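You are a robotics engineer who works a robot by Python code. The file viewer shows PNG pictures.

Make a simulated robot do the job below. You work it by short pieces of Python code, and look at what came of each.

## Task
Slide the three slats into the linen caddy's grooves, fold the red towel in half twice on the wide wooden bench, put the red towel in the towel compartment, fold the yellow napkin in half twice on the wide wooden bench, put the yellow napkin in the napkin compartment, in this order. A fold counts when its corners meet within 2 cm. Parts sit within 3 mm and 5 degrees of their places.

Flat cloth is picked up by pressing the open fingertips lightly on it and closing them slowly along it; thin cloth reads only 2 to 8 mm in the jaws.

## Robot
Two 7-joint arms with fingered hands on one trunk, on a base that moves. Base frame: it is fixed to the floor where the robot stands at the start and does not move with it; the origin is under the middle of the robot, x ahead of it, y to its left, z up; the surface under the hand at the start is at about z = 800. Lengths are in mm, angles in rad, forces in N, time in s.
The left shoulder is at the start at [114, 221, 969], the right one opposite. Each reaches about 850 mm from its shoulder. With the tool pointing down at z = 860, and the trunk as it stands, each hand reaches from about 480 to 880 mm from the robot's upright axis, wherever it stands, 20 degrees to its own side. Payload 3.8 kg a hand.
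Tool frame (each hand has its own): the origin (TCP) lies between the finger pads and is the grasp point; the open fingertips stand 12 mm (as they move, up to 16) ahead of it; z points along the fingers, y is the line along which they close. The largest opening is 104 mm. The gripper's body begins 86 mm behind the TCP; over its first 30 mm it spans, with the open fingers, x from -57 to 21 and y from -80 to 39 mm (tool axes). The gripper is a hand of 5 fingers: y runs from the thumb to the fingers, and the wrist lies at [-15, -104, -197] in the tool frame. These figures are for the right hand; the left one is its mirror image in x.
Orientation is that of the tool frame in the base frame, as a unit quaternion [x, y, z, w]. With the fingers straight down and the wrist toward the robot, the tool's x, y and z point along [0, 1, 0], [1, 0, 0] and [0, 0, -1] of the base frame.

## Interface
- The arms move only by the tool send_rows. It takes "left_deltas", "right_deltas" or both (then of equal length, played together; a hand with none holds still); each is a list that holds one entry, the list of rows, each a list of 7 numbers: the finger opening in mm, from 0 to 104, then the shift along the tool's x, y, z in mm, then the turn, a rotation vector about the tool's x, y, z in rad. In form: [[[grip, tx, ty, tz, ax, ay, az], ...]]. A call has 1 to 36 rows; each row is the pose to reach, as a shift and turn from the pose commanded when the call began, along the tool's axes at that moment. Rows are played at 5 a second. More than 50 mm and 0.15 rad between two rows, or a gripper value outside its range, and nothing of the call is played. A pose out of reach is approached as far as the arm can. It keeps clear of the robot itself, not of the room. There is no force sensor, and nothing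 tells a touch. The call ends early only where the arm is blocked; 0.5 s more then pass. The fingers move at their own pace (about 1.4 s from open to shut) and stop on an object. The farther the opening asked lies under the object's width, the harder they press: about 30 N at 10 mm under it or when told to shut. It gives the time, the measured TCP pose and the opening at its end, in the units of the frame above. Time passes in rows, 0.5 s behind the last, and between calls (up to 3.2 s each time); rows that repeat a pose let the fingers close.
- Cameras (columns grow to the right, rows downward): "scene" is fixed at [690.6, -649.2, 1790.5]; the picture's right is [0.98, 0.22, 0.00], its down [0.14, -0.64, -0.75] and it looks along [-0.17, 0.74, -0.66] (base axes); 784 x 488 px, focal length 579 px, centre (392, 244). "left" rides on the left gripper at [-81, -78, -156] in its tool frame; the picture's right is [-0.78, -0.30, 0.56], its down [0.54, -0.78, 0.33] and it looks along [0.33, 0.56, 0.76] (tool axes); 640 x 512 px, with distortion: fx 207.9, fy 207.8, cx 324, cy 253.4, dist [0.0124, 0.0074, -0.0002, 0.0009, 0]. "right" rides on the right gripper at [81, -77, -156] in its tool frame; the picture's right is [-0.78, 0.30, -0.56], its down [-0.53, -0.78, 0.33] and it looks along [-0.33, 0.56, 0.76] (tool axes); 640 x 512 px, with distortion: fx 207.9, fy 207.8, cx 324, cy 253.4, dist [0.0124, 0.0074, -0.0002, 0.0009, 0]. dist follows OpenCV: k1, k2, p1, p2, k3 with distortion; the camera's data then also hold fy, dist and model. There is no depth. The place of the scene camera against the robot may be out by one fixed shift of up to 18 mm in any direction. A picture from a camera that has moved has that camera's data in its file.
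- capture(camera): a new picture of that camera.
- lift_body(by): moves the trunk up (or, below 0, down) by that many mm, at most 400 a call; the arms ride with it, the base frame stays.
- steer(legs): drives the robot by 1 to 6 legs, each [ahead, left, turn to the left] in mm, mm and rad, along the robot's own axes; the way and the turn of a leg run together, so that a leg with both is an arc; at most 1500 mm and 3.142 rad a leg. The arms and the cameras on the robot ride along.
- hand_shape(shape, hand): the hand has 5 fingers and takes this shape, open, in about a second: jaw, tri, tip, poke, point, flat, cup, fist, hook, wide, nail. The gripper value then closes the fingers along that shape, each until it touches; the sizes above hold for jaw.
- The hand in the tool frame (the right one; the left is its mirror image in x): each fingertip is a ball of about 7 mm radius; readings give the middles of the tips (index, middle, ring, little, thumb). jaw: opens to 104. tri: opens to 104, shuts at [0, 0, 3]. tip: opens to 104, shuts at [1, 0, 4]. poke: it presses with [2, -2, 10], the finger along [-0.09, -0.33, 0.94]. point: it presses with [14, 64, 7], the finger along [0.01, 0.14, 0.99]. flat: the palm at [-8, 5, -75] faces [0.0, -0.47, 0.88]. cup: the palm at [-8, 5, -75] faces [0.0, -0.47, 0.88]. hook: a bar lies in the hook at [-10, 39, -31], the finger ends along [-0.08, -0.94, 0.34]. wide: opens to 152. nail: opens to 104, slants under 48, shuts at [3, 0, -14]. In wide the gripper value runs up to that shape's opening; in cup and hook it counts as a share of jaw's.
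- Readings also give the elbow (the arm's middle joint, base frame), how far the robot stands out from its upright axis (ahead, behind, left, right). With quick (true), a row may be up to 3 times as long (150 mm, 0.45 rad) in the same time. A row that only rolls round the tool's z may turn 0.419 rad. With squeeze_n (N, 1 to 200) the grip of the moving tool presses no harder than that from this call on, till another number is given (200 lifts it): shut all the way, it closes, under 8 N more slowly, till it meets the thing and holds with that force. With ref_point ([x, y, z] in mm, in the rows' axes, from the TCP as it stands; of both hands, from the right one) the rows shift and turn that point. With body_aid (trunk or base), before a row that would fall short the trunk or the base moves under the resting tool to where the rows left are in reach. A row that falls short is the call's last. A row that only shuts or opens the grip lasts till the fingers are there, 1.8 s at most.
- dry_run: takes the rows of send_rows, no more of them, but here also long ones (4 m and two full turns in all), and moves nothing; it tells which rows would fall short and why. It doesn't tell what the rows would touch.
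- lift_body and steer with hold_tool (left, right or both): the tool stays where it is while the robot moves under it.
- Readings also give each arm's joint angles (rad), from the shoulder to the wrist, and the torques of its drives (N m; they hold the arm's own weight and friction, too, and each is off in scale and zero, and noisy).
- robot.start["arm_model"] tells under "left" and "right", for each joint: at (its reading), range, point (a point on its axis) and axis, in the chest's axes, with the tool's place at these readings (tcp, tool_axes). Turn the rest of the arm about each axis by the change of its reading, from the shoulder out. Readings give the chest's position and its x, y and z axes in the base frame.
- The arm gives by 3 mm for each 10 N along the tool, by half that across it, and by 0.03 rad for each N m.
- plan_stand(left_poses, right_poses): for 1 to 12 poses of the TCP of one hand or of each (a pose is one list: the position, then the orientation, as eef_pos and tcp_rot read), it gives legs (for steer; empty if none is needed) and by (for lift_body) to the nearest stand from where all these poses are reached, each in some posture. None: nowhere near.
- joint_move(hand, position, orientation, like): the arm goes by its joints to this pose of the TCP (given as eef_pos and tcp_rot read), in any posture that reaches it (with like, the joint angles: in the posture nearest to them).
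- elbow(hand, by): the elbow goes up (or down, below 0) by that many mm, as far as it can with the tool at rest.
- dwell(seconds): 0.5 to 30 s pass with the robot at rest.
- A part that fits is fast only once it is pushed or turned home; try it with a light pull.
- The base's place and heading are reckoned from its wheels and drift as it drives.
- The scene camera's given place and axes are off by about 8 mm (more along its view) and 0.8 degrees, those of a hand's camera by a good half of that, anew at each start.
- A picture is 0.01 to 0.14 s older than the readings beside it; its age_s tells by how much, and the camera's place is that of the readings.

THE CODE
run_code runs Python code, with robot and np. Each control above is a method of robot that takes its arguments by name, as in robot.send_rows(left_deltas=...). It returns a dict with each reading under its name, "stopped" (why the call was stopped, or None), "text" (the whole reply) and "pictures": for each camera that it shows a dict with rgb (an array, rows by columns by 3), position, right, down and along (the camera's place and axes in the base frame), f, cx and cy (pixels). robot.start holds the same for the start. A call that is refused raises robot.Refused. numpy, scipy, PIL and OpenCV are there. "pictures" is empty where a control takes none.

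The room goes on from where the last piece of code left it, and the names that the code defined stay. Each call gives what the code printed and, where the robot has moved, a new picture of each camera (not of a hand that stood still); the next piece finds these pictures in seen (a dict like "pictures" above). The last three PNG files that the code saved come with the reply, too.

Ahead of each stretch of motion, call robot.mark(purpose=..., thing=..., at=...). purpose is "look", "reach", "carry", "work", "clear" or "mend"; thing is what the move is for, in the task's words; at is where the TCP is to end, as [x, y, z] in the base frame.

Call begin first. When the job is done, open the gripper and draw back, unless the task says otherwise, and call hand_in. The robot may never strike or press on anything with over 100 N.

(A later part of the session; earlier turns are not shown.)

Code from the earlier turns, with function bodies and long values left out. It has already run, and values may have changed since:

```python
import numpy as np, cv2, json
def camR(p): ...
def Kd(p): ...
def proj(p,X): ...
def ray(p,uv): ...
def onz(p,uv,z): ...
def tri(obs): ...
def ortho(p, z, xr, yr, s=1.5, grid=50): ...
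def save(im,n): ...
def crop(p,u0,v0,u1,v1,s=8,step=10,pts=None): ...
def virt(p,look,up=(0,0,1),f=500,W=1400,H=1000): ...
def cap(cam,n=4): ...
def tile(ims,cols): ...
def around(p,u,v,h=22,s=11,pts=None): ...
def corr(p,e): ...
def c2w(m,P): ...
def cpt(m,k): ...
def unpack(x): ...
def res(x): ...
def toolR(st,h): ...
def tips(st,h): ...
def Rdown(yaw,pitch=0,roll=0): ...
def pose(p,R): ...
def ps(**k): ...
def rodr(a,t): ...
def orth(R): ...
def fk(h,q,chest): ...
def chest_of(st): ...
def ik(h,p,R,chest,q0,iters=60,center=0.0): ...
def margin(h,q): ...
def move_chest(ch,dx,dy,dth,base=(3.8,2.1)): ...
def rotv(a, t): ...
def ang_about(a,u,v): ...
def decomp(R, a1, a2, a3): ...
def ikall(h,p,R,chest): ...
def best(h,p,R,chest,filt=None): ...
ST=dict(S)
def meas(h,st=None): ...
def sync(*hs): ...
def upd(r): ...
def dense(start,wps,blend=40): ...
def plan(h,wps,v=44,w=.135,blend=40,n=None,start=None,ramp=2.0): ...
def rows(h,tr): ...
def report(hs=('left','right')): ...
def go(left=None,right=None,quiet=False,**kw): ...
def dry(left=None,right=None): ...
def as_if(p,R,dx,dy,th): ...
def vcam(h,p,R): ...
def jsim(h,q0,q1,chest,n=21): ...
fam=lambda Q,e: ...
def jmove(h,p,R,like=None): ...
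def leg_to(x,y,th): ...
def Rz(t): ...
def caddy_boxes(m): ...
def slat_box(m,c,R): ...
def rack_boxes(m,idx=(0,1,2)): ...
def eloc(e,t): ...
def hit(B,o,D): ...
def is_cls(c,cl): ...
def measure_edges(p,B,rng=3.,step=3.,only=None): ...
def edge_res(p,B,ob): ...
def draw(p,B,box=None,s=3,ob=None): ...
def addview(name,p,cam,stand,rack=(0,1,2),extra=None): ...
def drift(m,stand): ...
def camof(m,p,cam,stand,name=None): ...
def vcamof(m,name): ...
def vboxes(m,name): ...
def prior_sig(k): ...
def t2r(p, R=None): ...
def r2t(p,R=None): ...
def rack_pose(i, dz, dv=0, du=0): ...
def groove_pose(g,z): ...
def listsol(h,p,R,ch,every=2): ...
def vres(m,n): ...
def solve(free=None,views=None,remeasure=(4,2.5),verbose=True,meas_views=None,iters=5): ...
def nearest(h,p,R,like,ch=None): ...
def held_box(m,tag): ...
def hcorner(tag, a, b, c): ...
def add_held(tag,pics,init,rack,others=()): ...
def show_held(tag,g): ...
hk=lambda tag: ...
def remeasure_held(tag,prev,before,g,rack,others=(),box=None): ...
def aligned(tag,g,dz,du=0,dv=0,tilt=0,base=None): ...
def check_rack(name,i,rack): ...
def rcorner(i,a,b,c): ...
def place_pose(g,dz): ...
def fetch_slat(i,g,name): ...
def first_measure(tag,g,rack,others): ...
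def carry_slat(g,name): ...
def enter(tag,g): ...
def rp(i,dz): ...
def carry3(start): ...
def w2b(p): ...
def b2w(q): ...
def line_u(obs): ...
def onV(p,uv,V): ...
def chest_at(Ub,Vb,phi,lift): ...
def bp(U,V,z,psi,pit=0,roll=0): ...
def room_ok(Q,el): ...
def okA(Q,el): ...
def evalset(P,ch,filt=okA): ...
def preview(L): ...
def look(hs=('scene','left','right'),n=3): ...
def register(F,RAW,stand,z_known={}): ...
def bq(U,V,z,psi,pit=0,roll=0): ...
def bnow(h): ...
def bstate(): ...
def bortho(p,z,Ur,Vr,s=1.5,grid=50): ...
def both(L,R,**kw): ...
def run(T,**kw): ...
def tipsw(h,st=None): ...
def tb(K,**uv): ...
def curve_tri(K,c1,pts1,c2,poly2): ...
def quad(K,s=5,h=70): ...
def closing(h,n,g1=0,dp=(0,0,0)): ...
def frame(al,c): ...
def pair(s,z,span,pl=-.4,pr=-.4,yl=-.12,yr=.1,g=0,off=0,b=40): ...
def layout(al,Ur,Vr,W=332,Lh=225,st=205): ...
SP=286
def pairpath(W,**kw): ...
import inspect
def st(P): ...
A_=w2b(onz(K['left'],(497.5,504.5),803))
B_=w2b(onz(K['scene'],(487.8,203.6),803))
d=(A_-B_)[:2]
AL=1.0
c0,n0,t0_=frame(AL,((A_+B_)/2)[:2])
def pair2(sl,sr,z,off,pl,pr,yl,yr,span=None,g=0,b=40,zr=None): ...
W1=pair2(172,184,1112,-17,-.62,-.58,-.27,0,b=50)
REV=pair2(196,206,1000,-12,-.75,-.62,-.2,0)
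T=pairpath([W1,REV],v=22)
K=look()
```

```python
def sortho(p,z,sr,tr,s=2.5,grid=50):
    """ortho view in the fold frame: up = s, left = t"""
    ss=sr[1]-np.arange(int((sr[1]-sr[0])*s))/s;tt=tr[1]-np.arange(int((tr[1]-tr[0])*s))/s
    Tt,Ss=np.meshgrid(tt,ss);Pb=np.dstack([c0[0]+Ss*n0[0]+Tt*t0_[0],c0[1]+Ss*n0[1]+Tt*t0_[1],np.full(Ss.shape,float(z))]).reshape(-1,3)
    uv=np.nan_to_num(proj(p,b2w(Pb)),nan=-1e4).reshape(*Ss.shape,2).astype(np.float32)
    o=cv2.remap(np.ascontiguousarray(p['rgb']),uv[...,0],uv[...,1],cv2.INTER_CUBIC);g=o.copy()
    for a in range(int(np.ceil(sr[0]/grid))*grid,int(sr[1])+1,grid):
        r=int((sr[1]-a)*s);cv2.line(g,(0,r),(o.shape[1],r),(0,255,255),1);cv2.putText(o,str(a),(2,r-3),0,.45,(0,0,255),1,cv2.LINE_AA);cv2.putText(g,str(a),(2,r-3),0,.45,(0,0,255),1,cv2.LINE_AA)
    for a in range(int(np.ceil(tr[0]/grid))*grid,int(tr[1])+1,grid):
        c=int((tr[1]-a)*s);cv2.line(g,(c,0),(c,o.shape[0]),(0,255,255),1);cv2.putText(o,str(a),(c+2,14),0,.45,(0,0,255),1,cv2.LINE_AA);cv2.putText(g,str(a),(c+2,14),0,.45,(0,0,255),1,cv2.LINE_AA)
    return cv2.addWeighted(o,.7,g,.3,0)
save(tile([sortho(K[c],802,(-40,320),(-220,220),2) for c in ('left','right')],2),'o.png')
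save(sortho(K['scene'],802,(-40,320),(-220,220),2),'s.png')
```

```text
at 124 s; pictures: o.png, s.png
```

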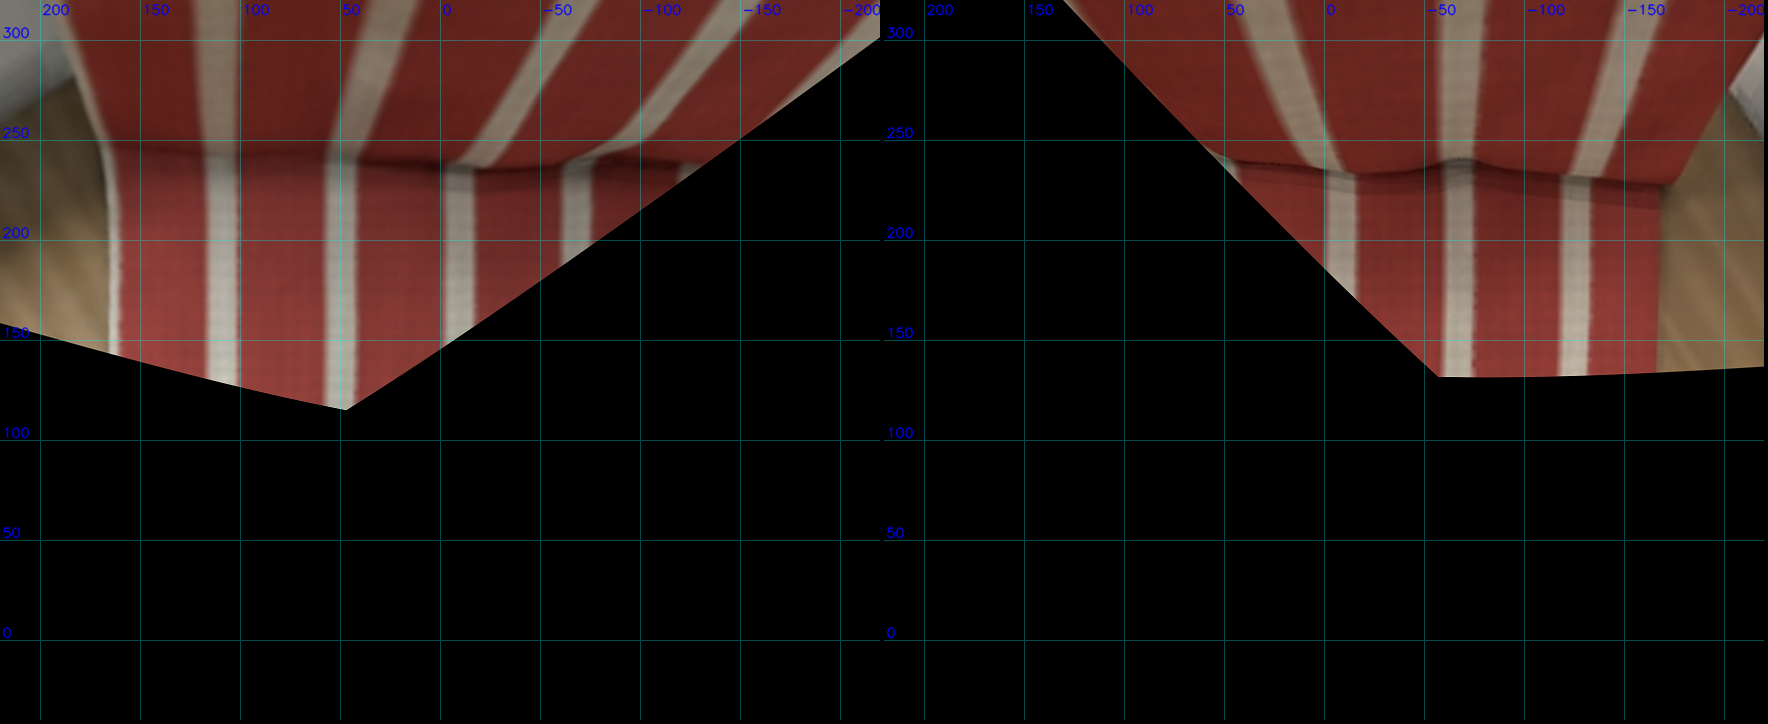

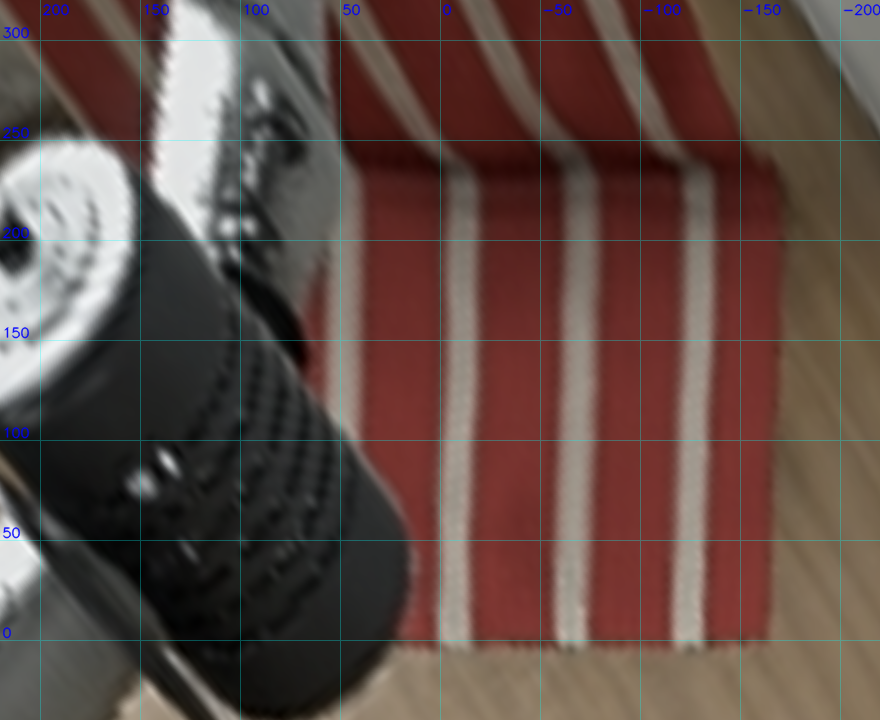

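```python
W1=pair2(120,120,935,-5,-.6,-.56,-.24,0,b=50)
W2=pair2(42,40,848,0,-.5,-.5,-.2,0)
FIN=pair2(24,22,822,0,-.5,-.5,-.2,0)
T=pairpath([W1,W2,FIN],v=22);N=len(T['left'])
print(robot.dry_run(**{h+'_deltas':[rows(h,T[h])] for h in T})['text'][:300])
robot.mark(purpose='work',thing='red towel',at=[float(x) for x in FIN[0][0]])
T=pairpath([W1,W2],v=22); print(len(T['left'])); run(T)
K=look()
save(crop(K['scene'],360,80,560,240,6,20),'s.png')
save(tile([sortho(K[c],802,(-60,260),(-220,220),2) for c in ('left','right')],2),'o.png')
quad(K)
```

```text
every row is in reach
left fingertips at the last pose, as now bent (base frame): [[426.0, 811.0, 823.0], [413.0, 829.0, 825.0], [394.0, 831.0, 825.0], [380.0, 837.0, 836.0], [414.0, 816.0, 828.0]]
right fingertips at the last pose, as now bent (base frame): [[665.0, 694.0, 823.0], [681.0, 680.0, 82
13
left pos [422.1 826.6 847.5] err [ 0.1 -0.8 -0.5] rot err [-0.001, -0.006, -0.002] grip 2.8 q [1.567, 0.524, -1.71, 1.962, 0.145, -1.491, 1.707] elbow [22.7, 864.7, 1029.9]
right pos [674.8 695.8 848.8] err [-0.6  1.   0.8] rot err [-0.0, 0.001, -0.004] grip 1.0 q [1.538, 1.168, -1.614, 1.773, 0.412, -0.377, 1.124] elbow [531.5, 213.8, 1057.0]
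chest [62.8, 413.7, 1098.0] bow 0.21 base [44.3, 386.9, 0.819] t 127.2
at 127 s; pictures: scene, right, left, s.png, o.png, t.png
```

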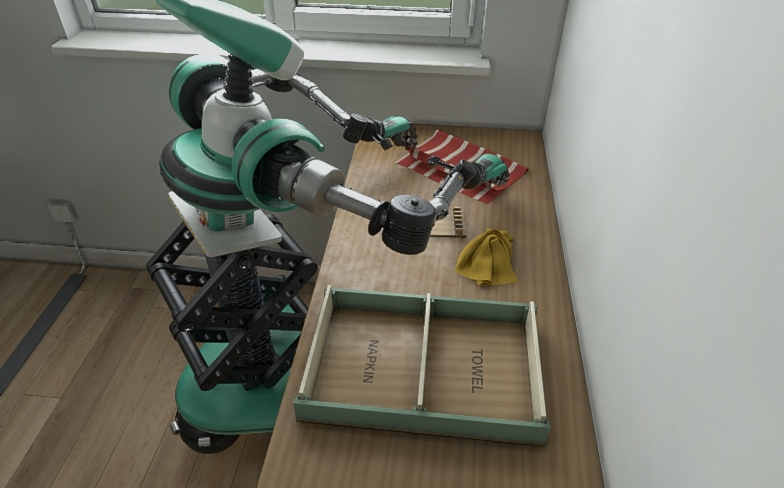

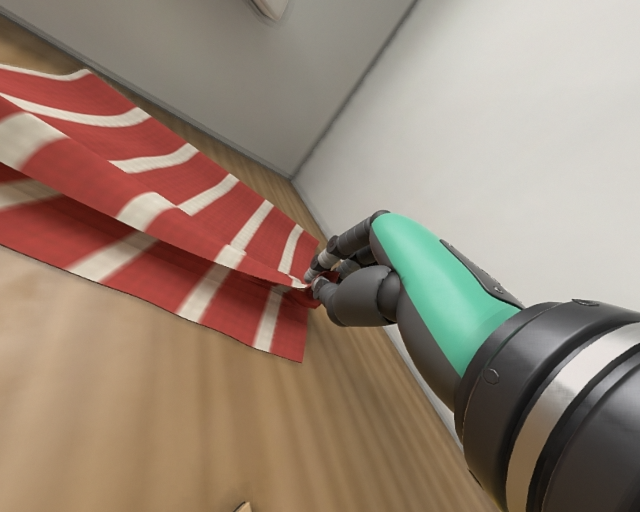

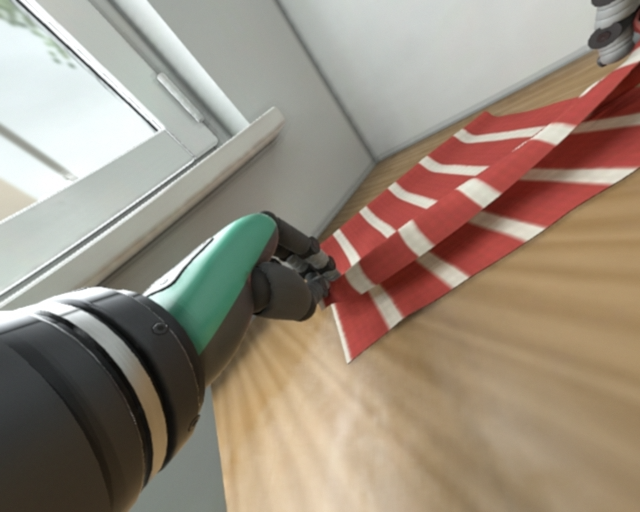

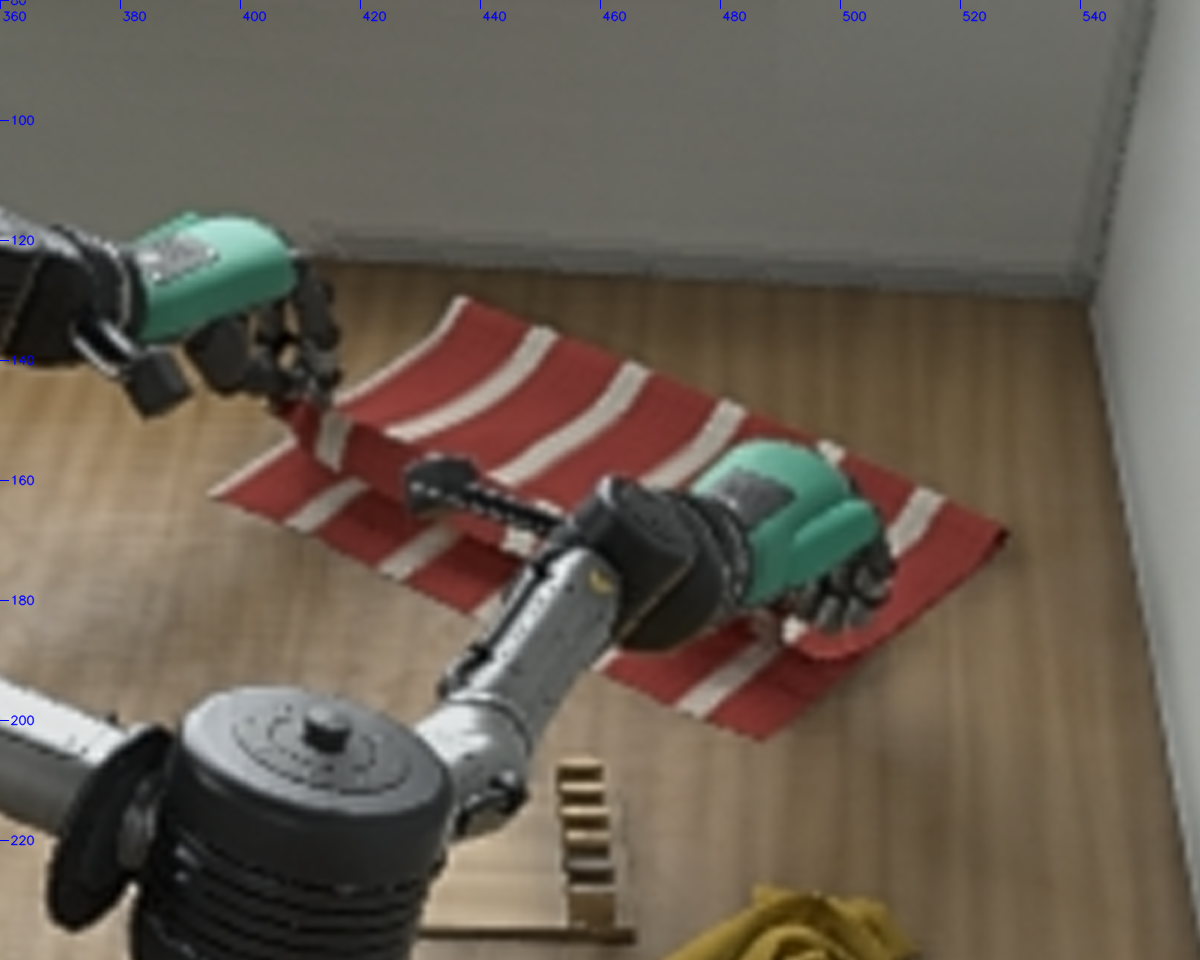

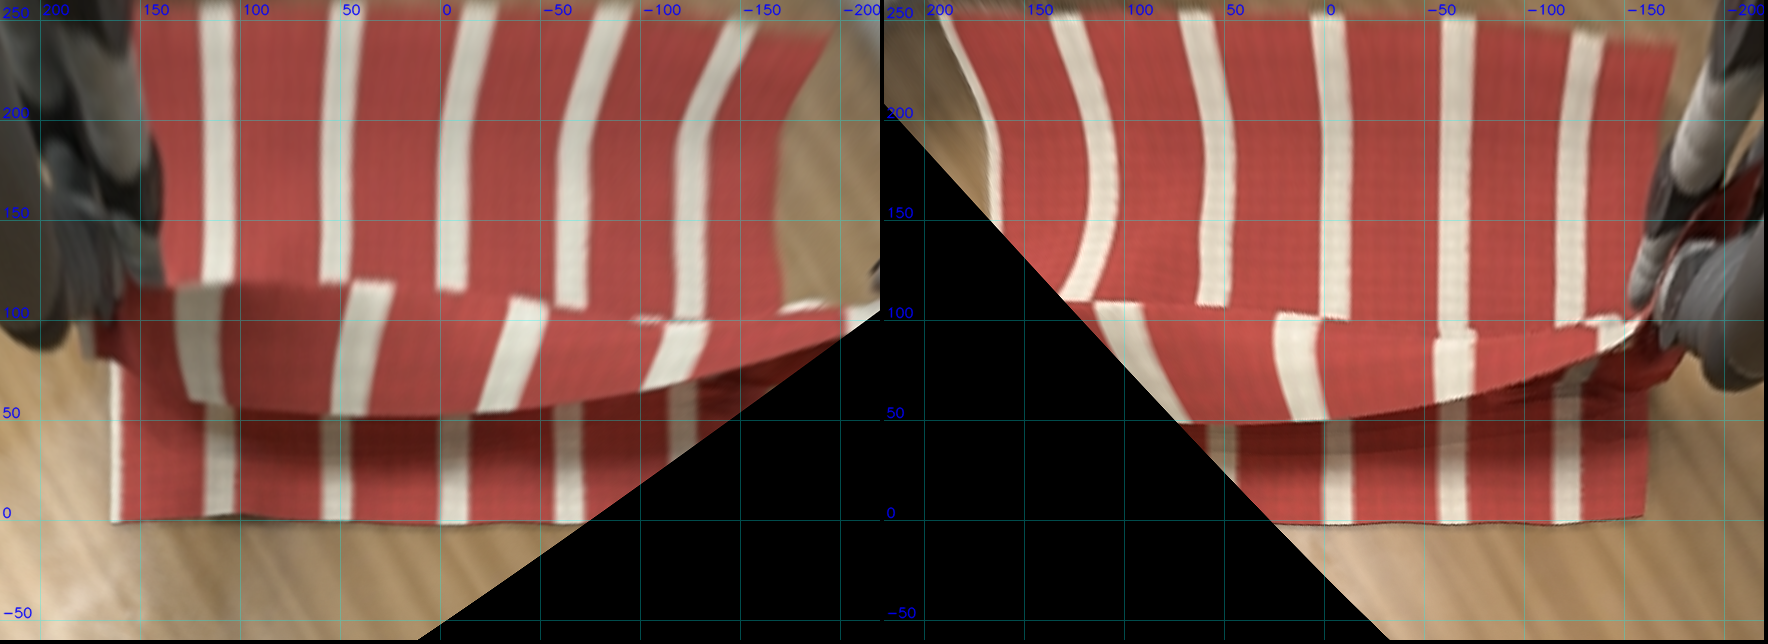

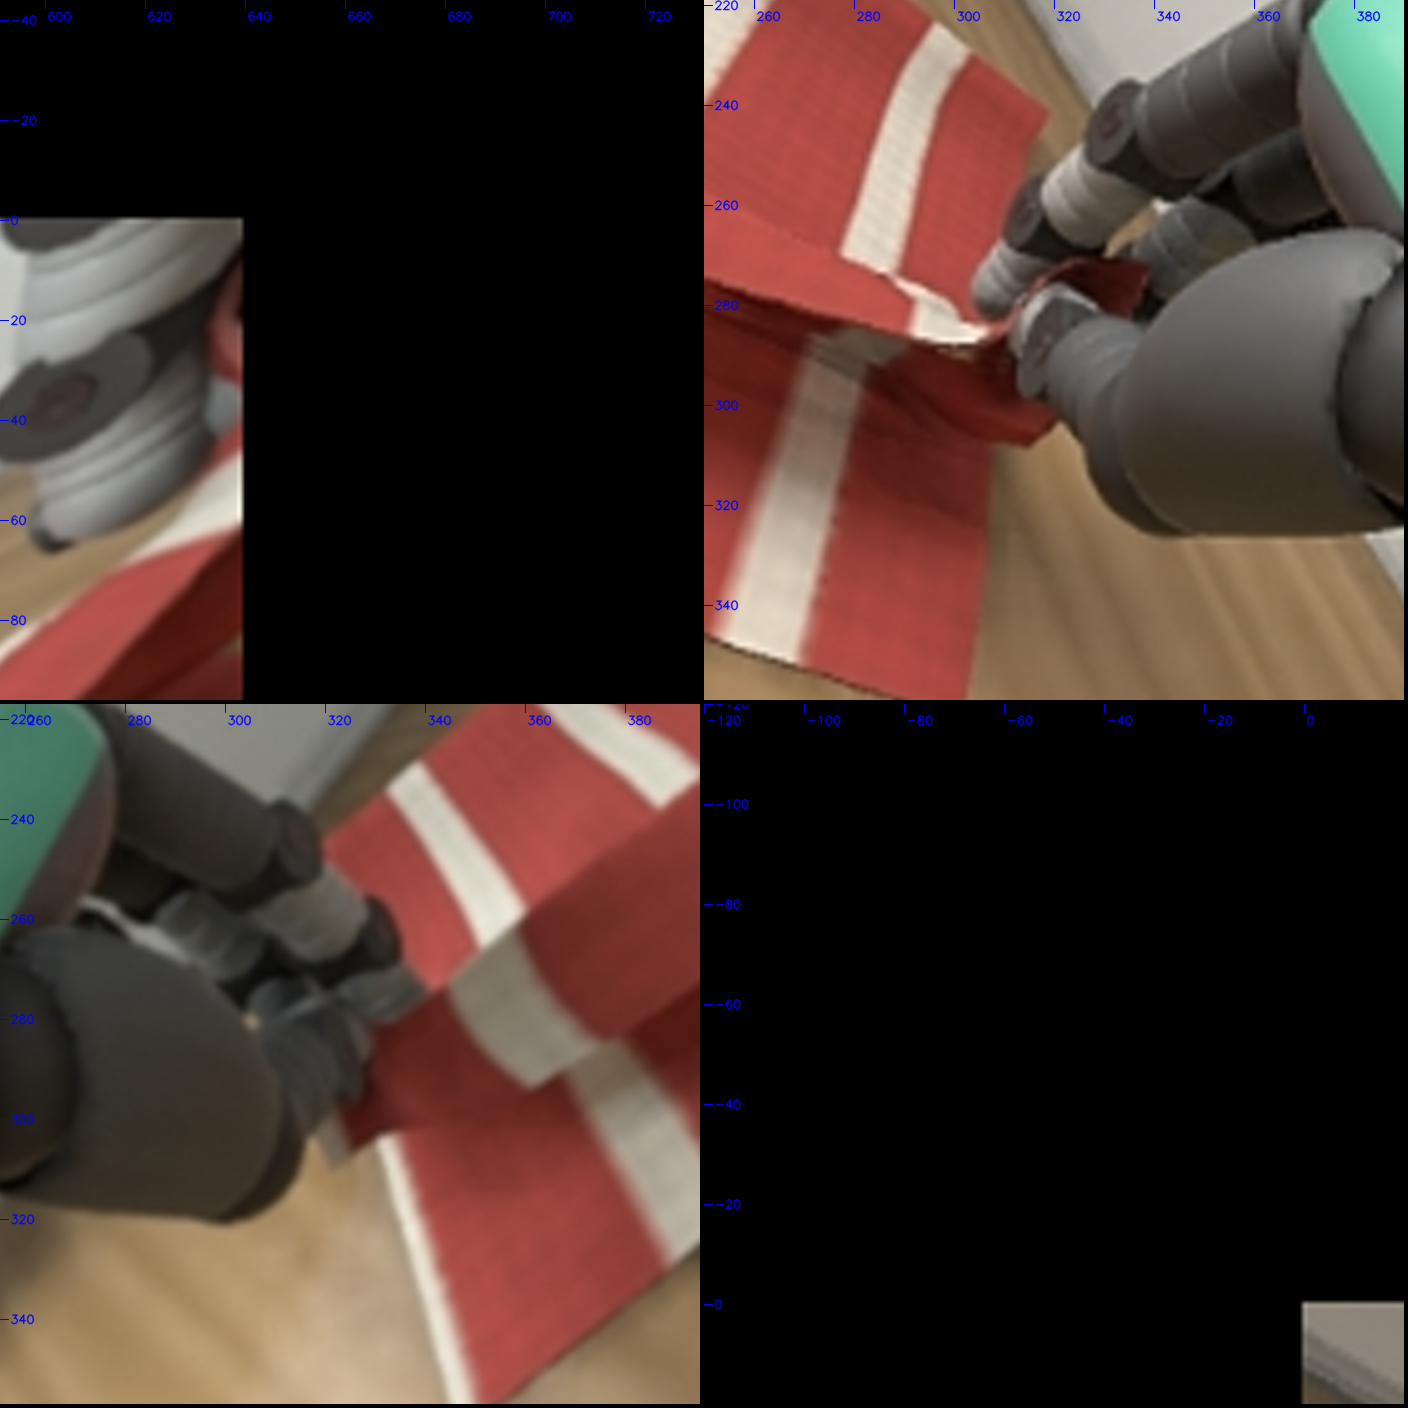

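```python
save(crop(K['left'],310,90,640,330,4,20),'l.png')
save(crop(K['right'],0,60,340,330,4,20),'r.png')
```

```text
at 127 s; pictures: l.png, r.png
```

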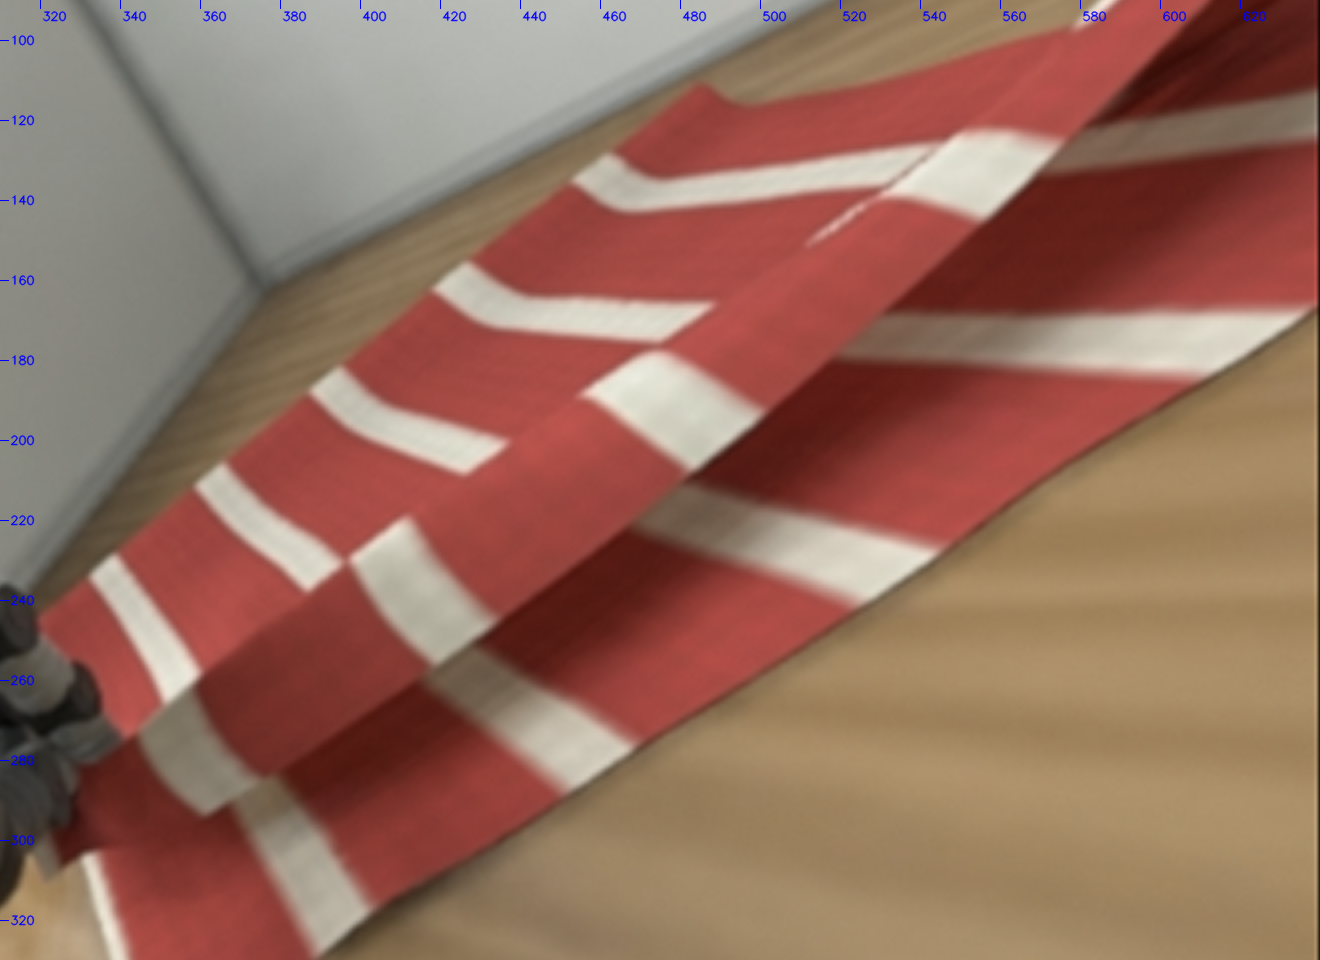

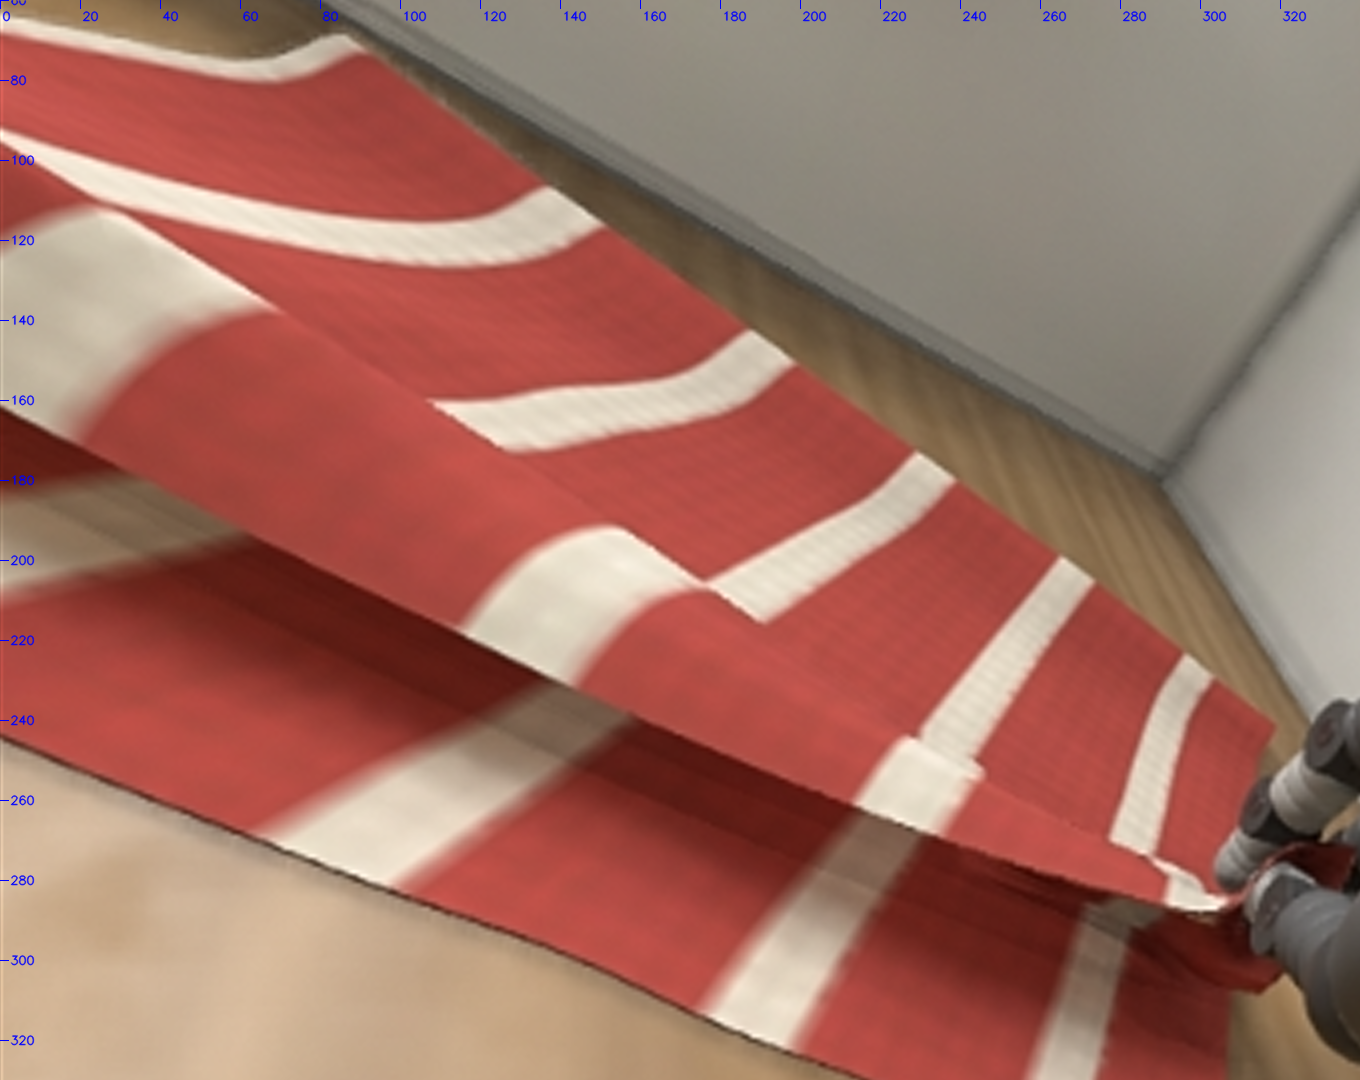

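```python
def ts(**uv):
    X,e=tb(K,**uv);return st(X).tolist(),np.abs(e).max()
print('hem2R',ts(left=(434.5,245),right=(19,171)))
print('hem3L',ts(left=(483,208),right=(116,218)));print('hem3R',ts(left=(501,193.5),right=(142,231)))
print('hem4L',ts(left=(556,145),right=(214,261)));print('hem4R',ts(left=(575,125),right=(235,269)))
print('ridge2',ts(left=(404,225),right=(45,123)));print('ridge3',ts(left=(464,182),right=(163,198)));print('ridge4',ts(left=(540,131),right=(236,248)))
for a,b in [((336,231),(143,111)),((362.5,208.5),(193,146)),((391,184.5),(234,177)),((422.5,158.5),(269,202)),((457,131.5),(299.5,226.5)),((485,110.5),(318.5,241))]: print('fold',ts(left=a,right=b))
print('free3',ts(left=(535,235),right=(81,275)),'free4',ts(left=(625,175),right=(187,318)))
for c,uv in (('left',(348.5,362.5)),('right',(302.5,361.5))): print(st(w2b(onz(K[c],uv,801))))
print('hem1',ts(left=(368.5,288.5),scene=(415,157.5)),'cornerL',ts(left=(322,310),scene=(405,147)))
for h in ('left','right'):print(h,st(w2b(r2t(meas(h)[0]))),st(w2b(tipsw(h))).tolist())
```

```text
hem2R ([25.8, 45.2, 824.2], np.float64(0.2))
hem3L ([23.7, 1.2, 827.2], np.float64(0.1))
hem3R ([22.5, -13.6, 828.9], np.float64(0.1))
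hem4L ([24.0, -57.8, 833.9], np.float64(0.0))
hem4R ([24.6, -72.3, 836.9], np.float64(0.9))
ridge2 ([43.5, 52.2, 846.9], np.float64(0.3))
ridge3 ([45.9, -7.6, 842.3], np.float64(0.3))
ridge4 ([39.0, -64.8, 841.7], np.float64(0.3))
fold ([212.6, 108.9, 818.1], np.float64(0.3))
fold ([215.1, 50.9, 818.0], np.float64(0.0))
fold ([216.2, -8.1, 816.8], np.float64(0.6))
fold ([211.2, -66.3, 818.7], np.float64(0.3))
fold ([209.8, -125.4, 816.3], np.float64(0.6))
fold ([201.5, -163.3, 817.5], np.float64(0.2))
free3 ([-1.6, -6.1, 801.8], np.float64(0.3)) free4 ([-1.5, -64.8, 802.5], np.float64(0.3))
[ -0.8 163.5 801. ]
[   4.3 -161.1  801. ]
hem1 ([30.1, 111.6, 825.8], np.float64(0.0)) cornerL ([45.8, 163.0, 831.1], np.float64(2.4))
left [ 41.3 142.6 847.5] [[46.7, 132.4, 848.7], [56.8, 150.8, 849.2], [50.4, 169.7, 849.0], [49.4, 185.1, 860.9], [46.2, 145.6, 853.1]]
right [  40.6 -142.   848.8] [[52.9, -132.8, 850.5], [46.6, -153.9, 848.1], [42.7, -169.5, 850.4], [40.0, -184.3, 861.9], [44.2, -140.9, 853.1]]
at 127 s; pictures: none, as the robot has not moved
```

```python
print([j['range'] for j in robot.start['arm_model']['left']['joints']] if 'joints' in robot.start['arm_model']['left'] else robot.start['arm_model']['left'].keys())
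def P2(s,t,z,yaw,pit,roll=0,g=0,b=15): return (*bq(*(c0+n0*s+t0_*t),z,AL+yaw,pit,roll),g,b)
for pl in (0,.15,.3):
    T=pairpath([(P2(30,143,834,-.2,pl*.8-.1),P2(30,-143,835,0,-.5)),(P2(30,143,815,-.2,pl),P2(26,-143,820,0,-.5))],v=10,w=.1)
    print(pl,len(T['left']),robot.dry_run(**{h+'_deltas':[rows(h,T[h])] for h in T})['text'][:600])
```

```text
dict_keys(['at', 'range', 'point', 'axis', 'slides', 'tcp', 'tool_axes'])
0 9 every row is in reach
left fingertips at the last pose, as now bent (base frame): [[428.0, 816.0, 813.0], [416.0, 834.0, 811.0], [398.0, 837.0, 816.0], [387.0, 848.0, 828.0], [418.0, 823.0, 819.0]]
right fingertips at the last pose, as now bent (base frame): [[666.0, 698.0, 821.0], [682.0, 683.0, 819.0], [694.0, 674.0, 821.0], [706.0, 664.0, 833.0], [670.0, 688.0, 824.0]]
0.15 10 every row is in reach
left fingertips at the last pose, as now bent (base frame): [[428.0, 816.0, 812.0], [415.0, 833.0, 809.0], [398.0, 837.0, 815.0], [388.0, 849.0, 827.0], [419.0, 823.0, 818.0]]
right fingertips at the last pose, as now bent (base frame): [[666.0, 698.0, 821.0], [682.0, 683.0, 819.0], [694.0, 674.0, 821.0], [706.0, 664.0, 833.0], [670.0, 688.0, 824.0]]
0.3 11 every row is in reach
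left fingertips at the last pose, as now bent (base frame): [[428.0, 815.0, 811.0], [415.0, 832.0, 807.0], [398.0, 837.0, 815.0], [389.0, 850.0, 826.0], [419.0, 823.0, 817.0]]
right fingertips at the last pose, as now bent (base frame): [[666.0, 698.0, 821.0], [682.0, 683.0, 819.0], [694.0, 674.0, 821.0], [706.0, 664.0, 833.0], [670.0, 688.0, 824.0]]
at 127 s; pictures: scene
```

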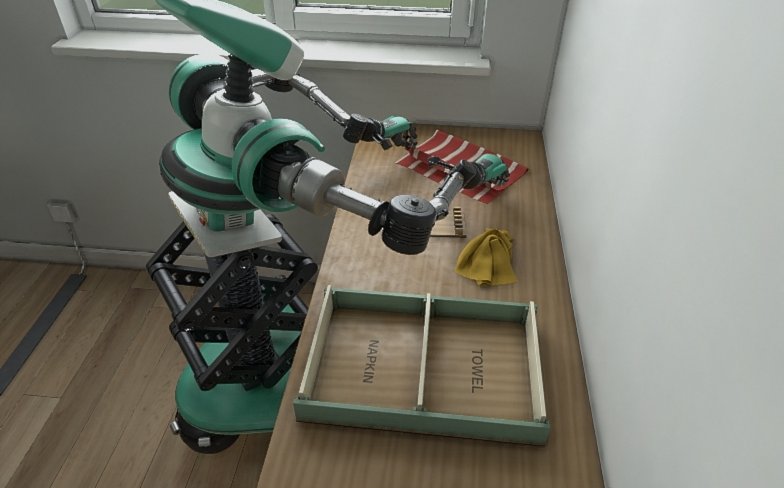

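```python
T=pairpath([(P2(33,143,842,-.2,0.0),P2(33,-143,842,0,-.5)),(P2(28,143,827,-.2,.18),P2(27,-143,829,0,-.5))],v=10,w=.11)
print(len(T['left']));run(T)
K=look()
save(crop(K['scene'],360,80,560,240,6,20),'s.png')
save(tile([sortho(K[c],803,(-60,260),(-220,220),2) for c in ('left','right')],2),'o.png')
save(tile([crop(K['left'],260,220,420,360,5,20),crop(K['right'],220,220,380,360,5,20)],2),'t.png')
```

```text
9
left pos [416.1 813.9 829. ] err [ 0.5 -1.   2. ] rot err [-0.003, -0.007, 0.004] grip 2.5 q [1.578, 0.443, -1.464, 1.627, 0.944, -1.45, 1.279] elbow [41.8, 858.3, 1036.0]
right pos [670.3 684.1 827.7] err [ 0.8  0.9 -1.3] rot err [0.0, 0.003, -0.004] grip 1.0 q [1.445, 1.192, -1.569, 1.792, 0.3, -0.361, 1.199] elbow [528.6, 203.9, 1046.0]
chest [62.6, 413.5, 1098.4] bow 0.209 base [44.3, 386.9, 0.819] t 129.5
at 129 s; pictures: scene, right, left, s.png, o.png, t.png
```

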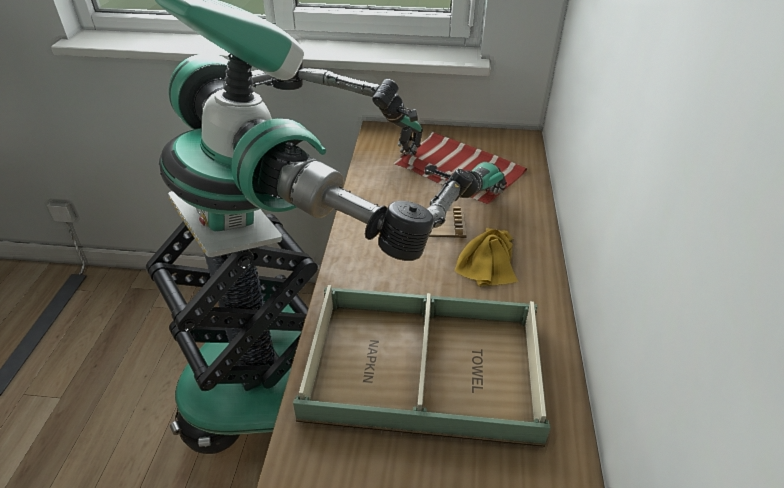

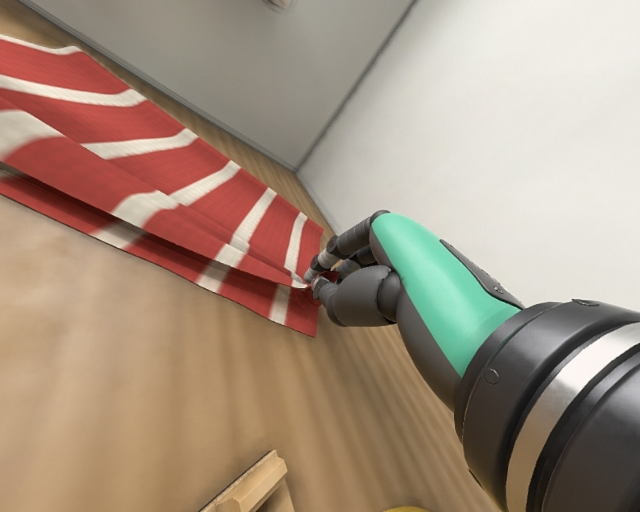

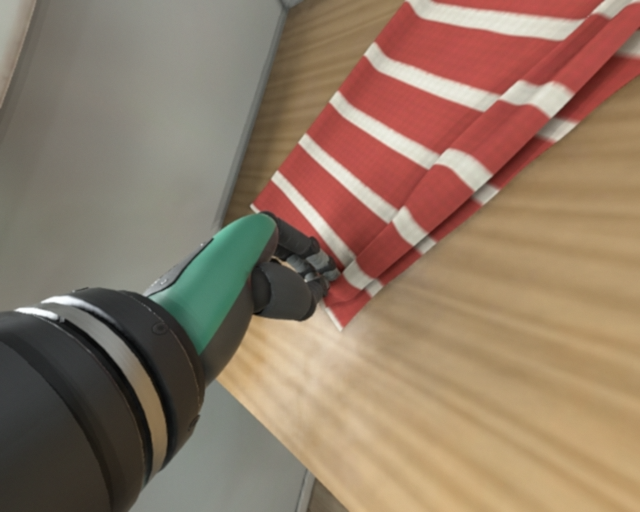

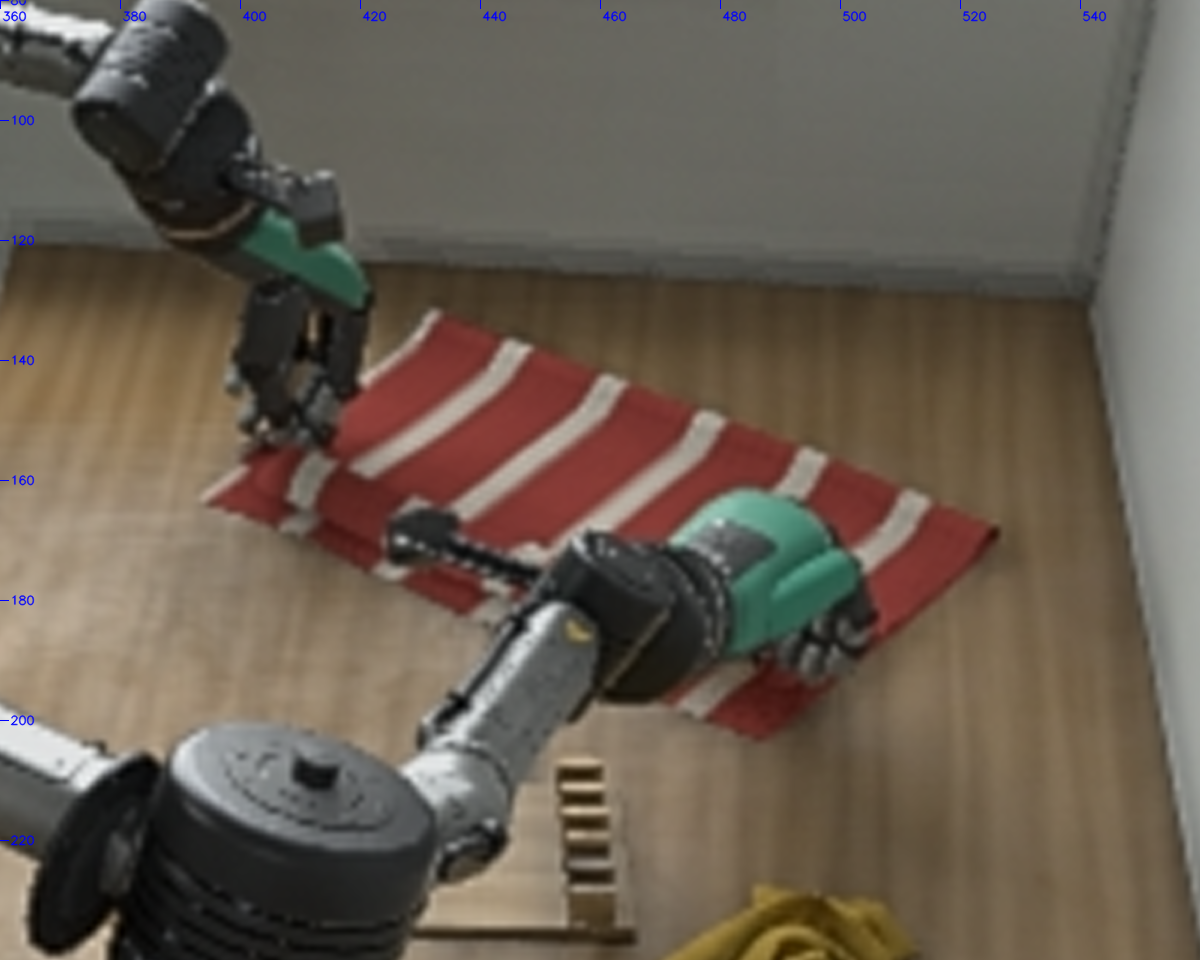

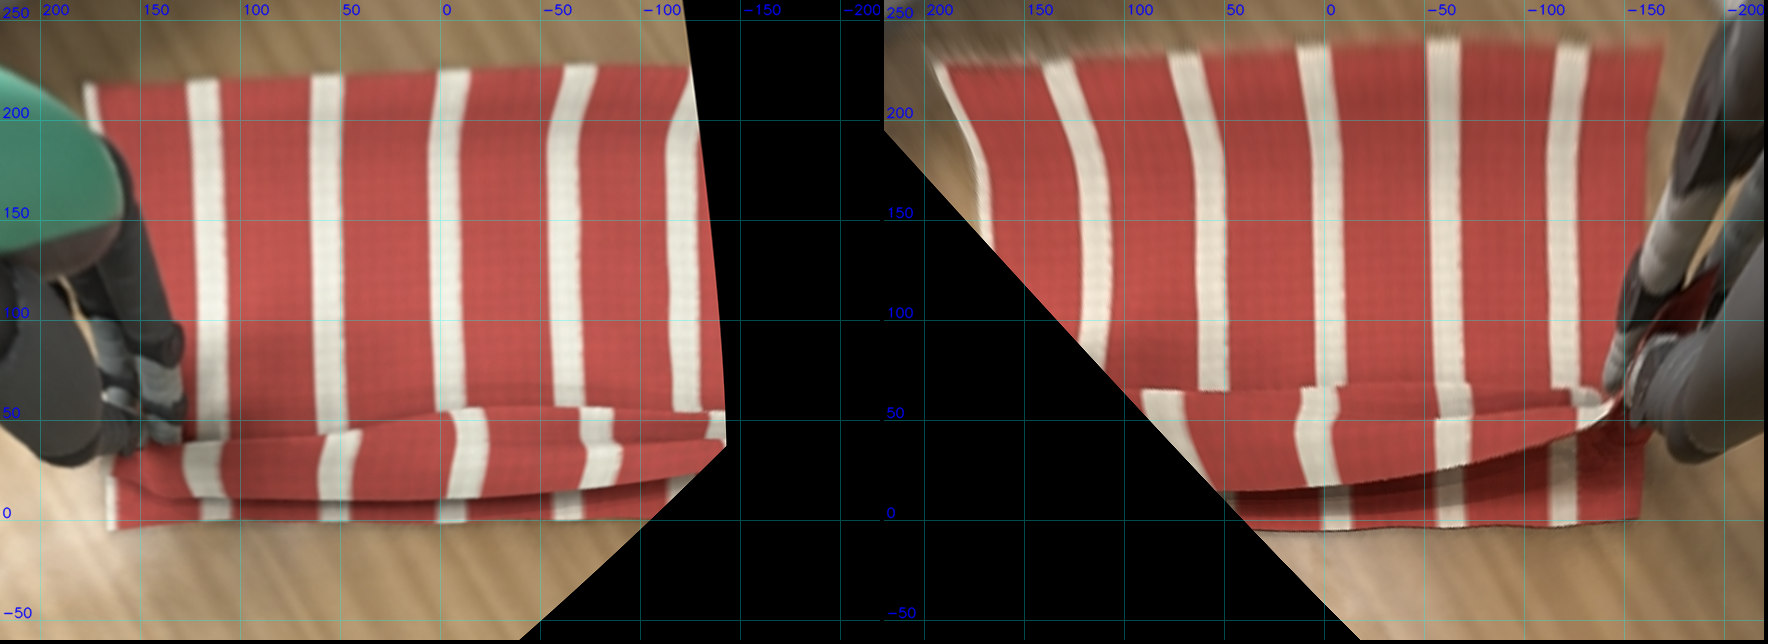

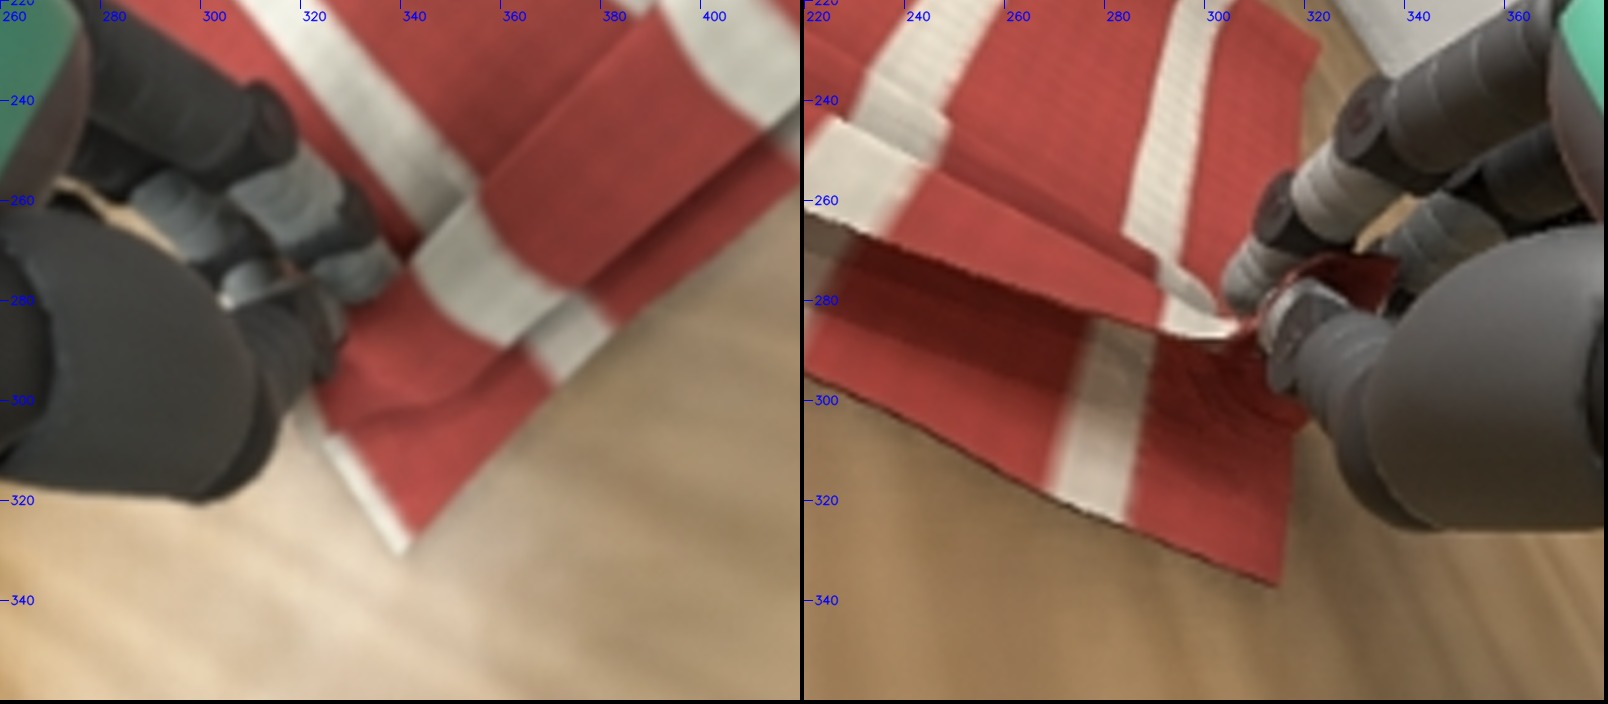

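```python
ch=chest_of(ST)
Bc=c0+t0_*(-163)
def sweep_pose(al,dyl=0,dyr=0,piv=None):
    n=np.array([np.cos(al),np.sin(al)]);t=np.array([-n[1],n[0]]);B=Bc if piv is None else np.array(piv,float)
    return B+n*28+t*306,B+n*27+t*20
for al in (1.0,1.2,1.4,1.57):
    l,r_=sweep_pose(al)
    for lag in (0,.5,1):
        a=best('left',*bq(*l,815,al-.2-lag*(al-1),.18),ch,okA);b=best('right',*bq(*r_,812,al-lag*(al-1),-.5),ch,okA)
        print(al,lag,l.round(),r_.round(),round(a[0],2),None if a[2] is None else w2b(r2t(a[2])).round(),round(b[0],2),None if b[2] is None else w2b(r2t(b[2])).round())
def fold2set(toe=.33):
    P=[]
    for U,z,pit in ((395,812,-.1),(250,965,-.3),(100,820,-.5)):
        P+=[('left',bp(U,780,z,-toe,pit)),('right',bp(U,596,z,toe,pit))]
    return P
print('here',evalset(fold2set(),chest_at(-252,385,.72,100)).round(2))
for V in (385,450,520,580):
    for phi in (0,.2,.4,.6):
        print(V,phi,[evalset(fold2set(),chest_at(U,V,phi,100)).round(2).tolist() for U in (-255,-330)])
```

```text
1.0 0 [165. 769.] [405. 613.] 0.73 [-194.  849. 1087.] 0.75 [ 221.  155. 1050.]
1.0 0.5 [165. 769.] [405. 613.] 0.73 [-194.  849. 1087.] 0.75 [ 221.  155. 1050.]
1.0 1 [165. 769.] [405. 613.] 0.73 [-194.  849. 1087.] 0.75 [ 221.  155. 1050.]
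1.2 0 [132. 717.] [399. 612.] 0.65 [-181.  838. 1126.] 0.83 [ 220.  153. 1054.]
1.2 0.5 [132. 717.] [399. 612.] 0.66 [-190.  846. 1107.] 0.77 [ 218.  149. 1046.]
1.2 1 [132. 717.] [399. 612.] 0.7 [-196.  849. 1107.] 0.72 [ 221.  154. 1054.]
1.4 0 [111. 659.] [392. 610.] 0.57 [-153.  813. 1143.] 0.94 [196. 150. 975.]
1.4 0.5 [111. 659.] [392. 610.] 0.6 [-163.  821. 1145.] 0.8 [ 219.  149. 1058.]
1.4 1 [111. 659.] [392. 610.] 0.57 [-181.  840. 1105.] 0.69 [ 220.  151. 1058.]
1.57 0 [101. 608.] [387. 607.] 0.48 [-122.  782. 1146.] 1.05 [173. 185. 915.]
1.57 0.5 [101. 608.] [387. 607.] 0.54 [-134.  793. 1153.] 0.83 [ 212.  142. 1035.]
1.57 1 [101. 608.] [387. 607.] 0.53 [-154.  819. 1115.] 0.67 [ 219.  148. 1061.]
here [-1]
385 0 [[0.87, 0.03, 0.5, 0.37, 0.16, -0.5], [0.32, -1.0]]
385 0.2 [[0.61, 0.45, 0.63, 0.61, 0.21, -0.5], [-1]]
385 0.4 [[0.14, 0.81, 0.8, 0.53, 0.18, -0.5], [-1]]
385 0.6 [[-1], [-1]]
450 0 [[0.93, 0.34, 0.35, 0.6, 0.05, -0.5], [0.54, -1.0]]
450 0.2 [[0.77, 0.69, 0.49, 0.5, 0.07, -0.5], [-0.04]]
450 0.4 [[0.41, 0.91, 0.67, 0.32, -1.0], [-1]]
450 0.6 [[-1], [-1]]
520 0 [[0.87, 0.59, 0.24, 0.48, -1.0], [0.67, 0.24, 0.51, 0.74, -1.0]]
520 0.2 [[0.78, 0.92, 0.39, 0.3, -1.0], [0.24, 0.69, 0.65, 0.54, -1.0]]
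520 0.4 [[0.53, 0.8, 0.57, 0.13, -1.0], [-1]]
520 0.6 [[-1], [-1]]
580 0 [[-1], [0.71, 0.49, 0.45, 0.61, -1.0]]
580 0.2 [[0.69, 0.89, 0.35, 0.17, -1.0], [0.32, 0.83, 0.55, 0.42, -1.0]]
580 0.4 [[0.32, 0.69, 0.47, 0.01, -1.0], [-1]]
580 0.6 [[0.05, 0.52, 0.38, -1.0], [-1]]
at 129 s; pictures: none, as the robot has not moved
```

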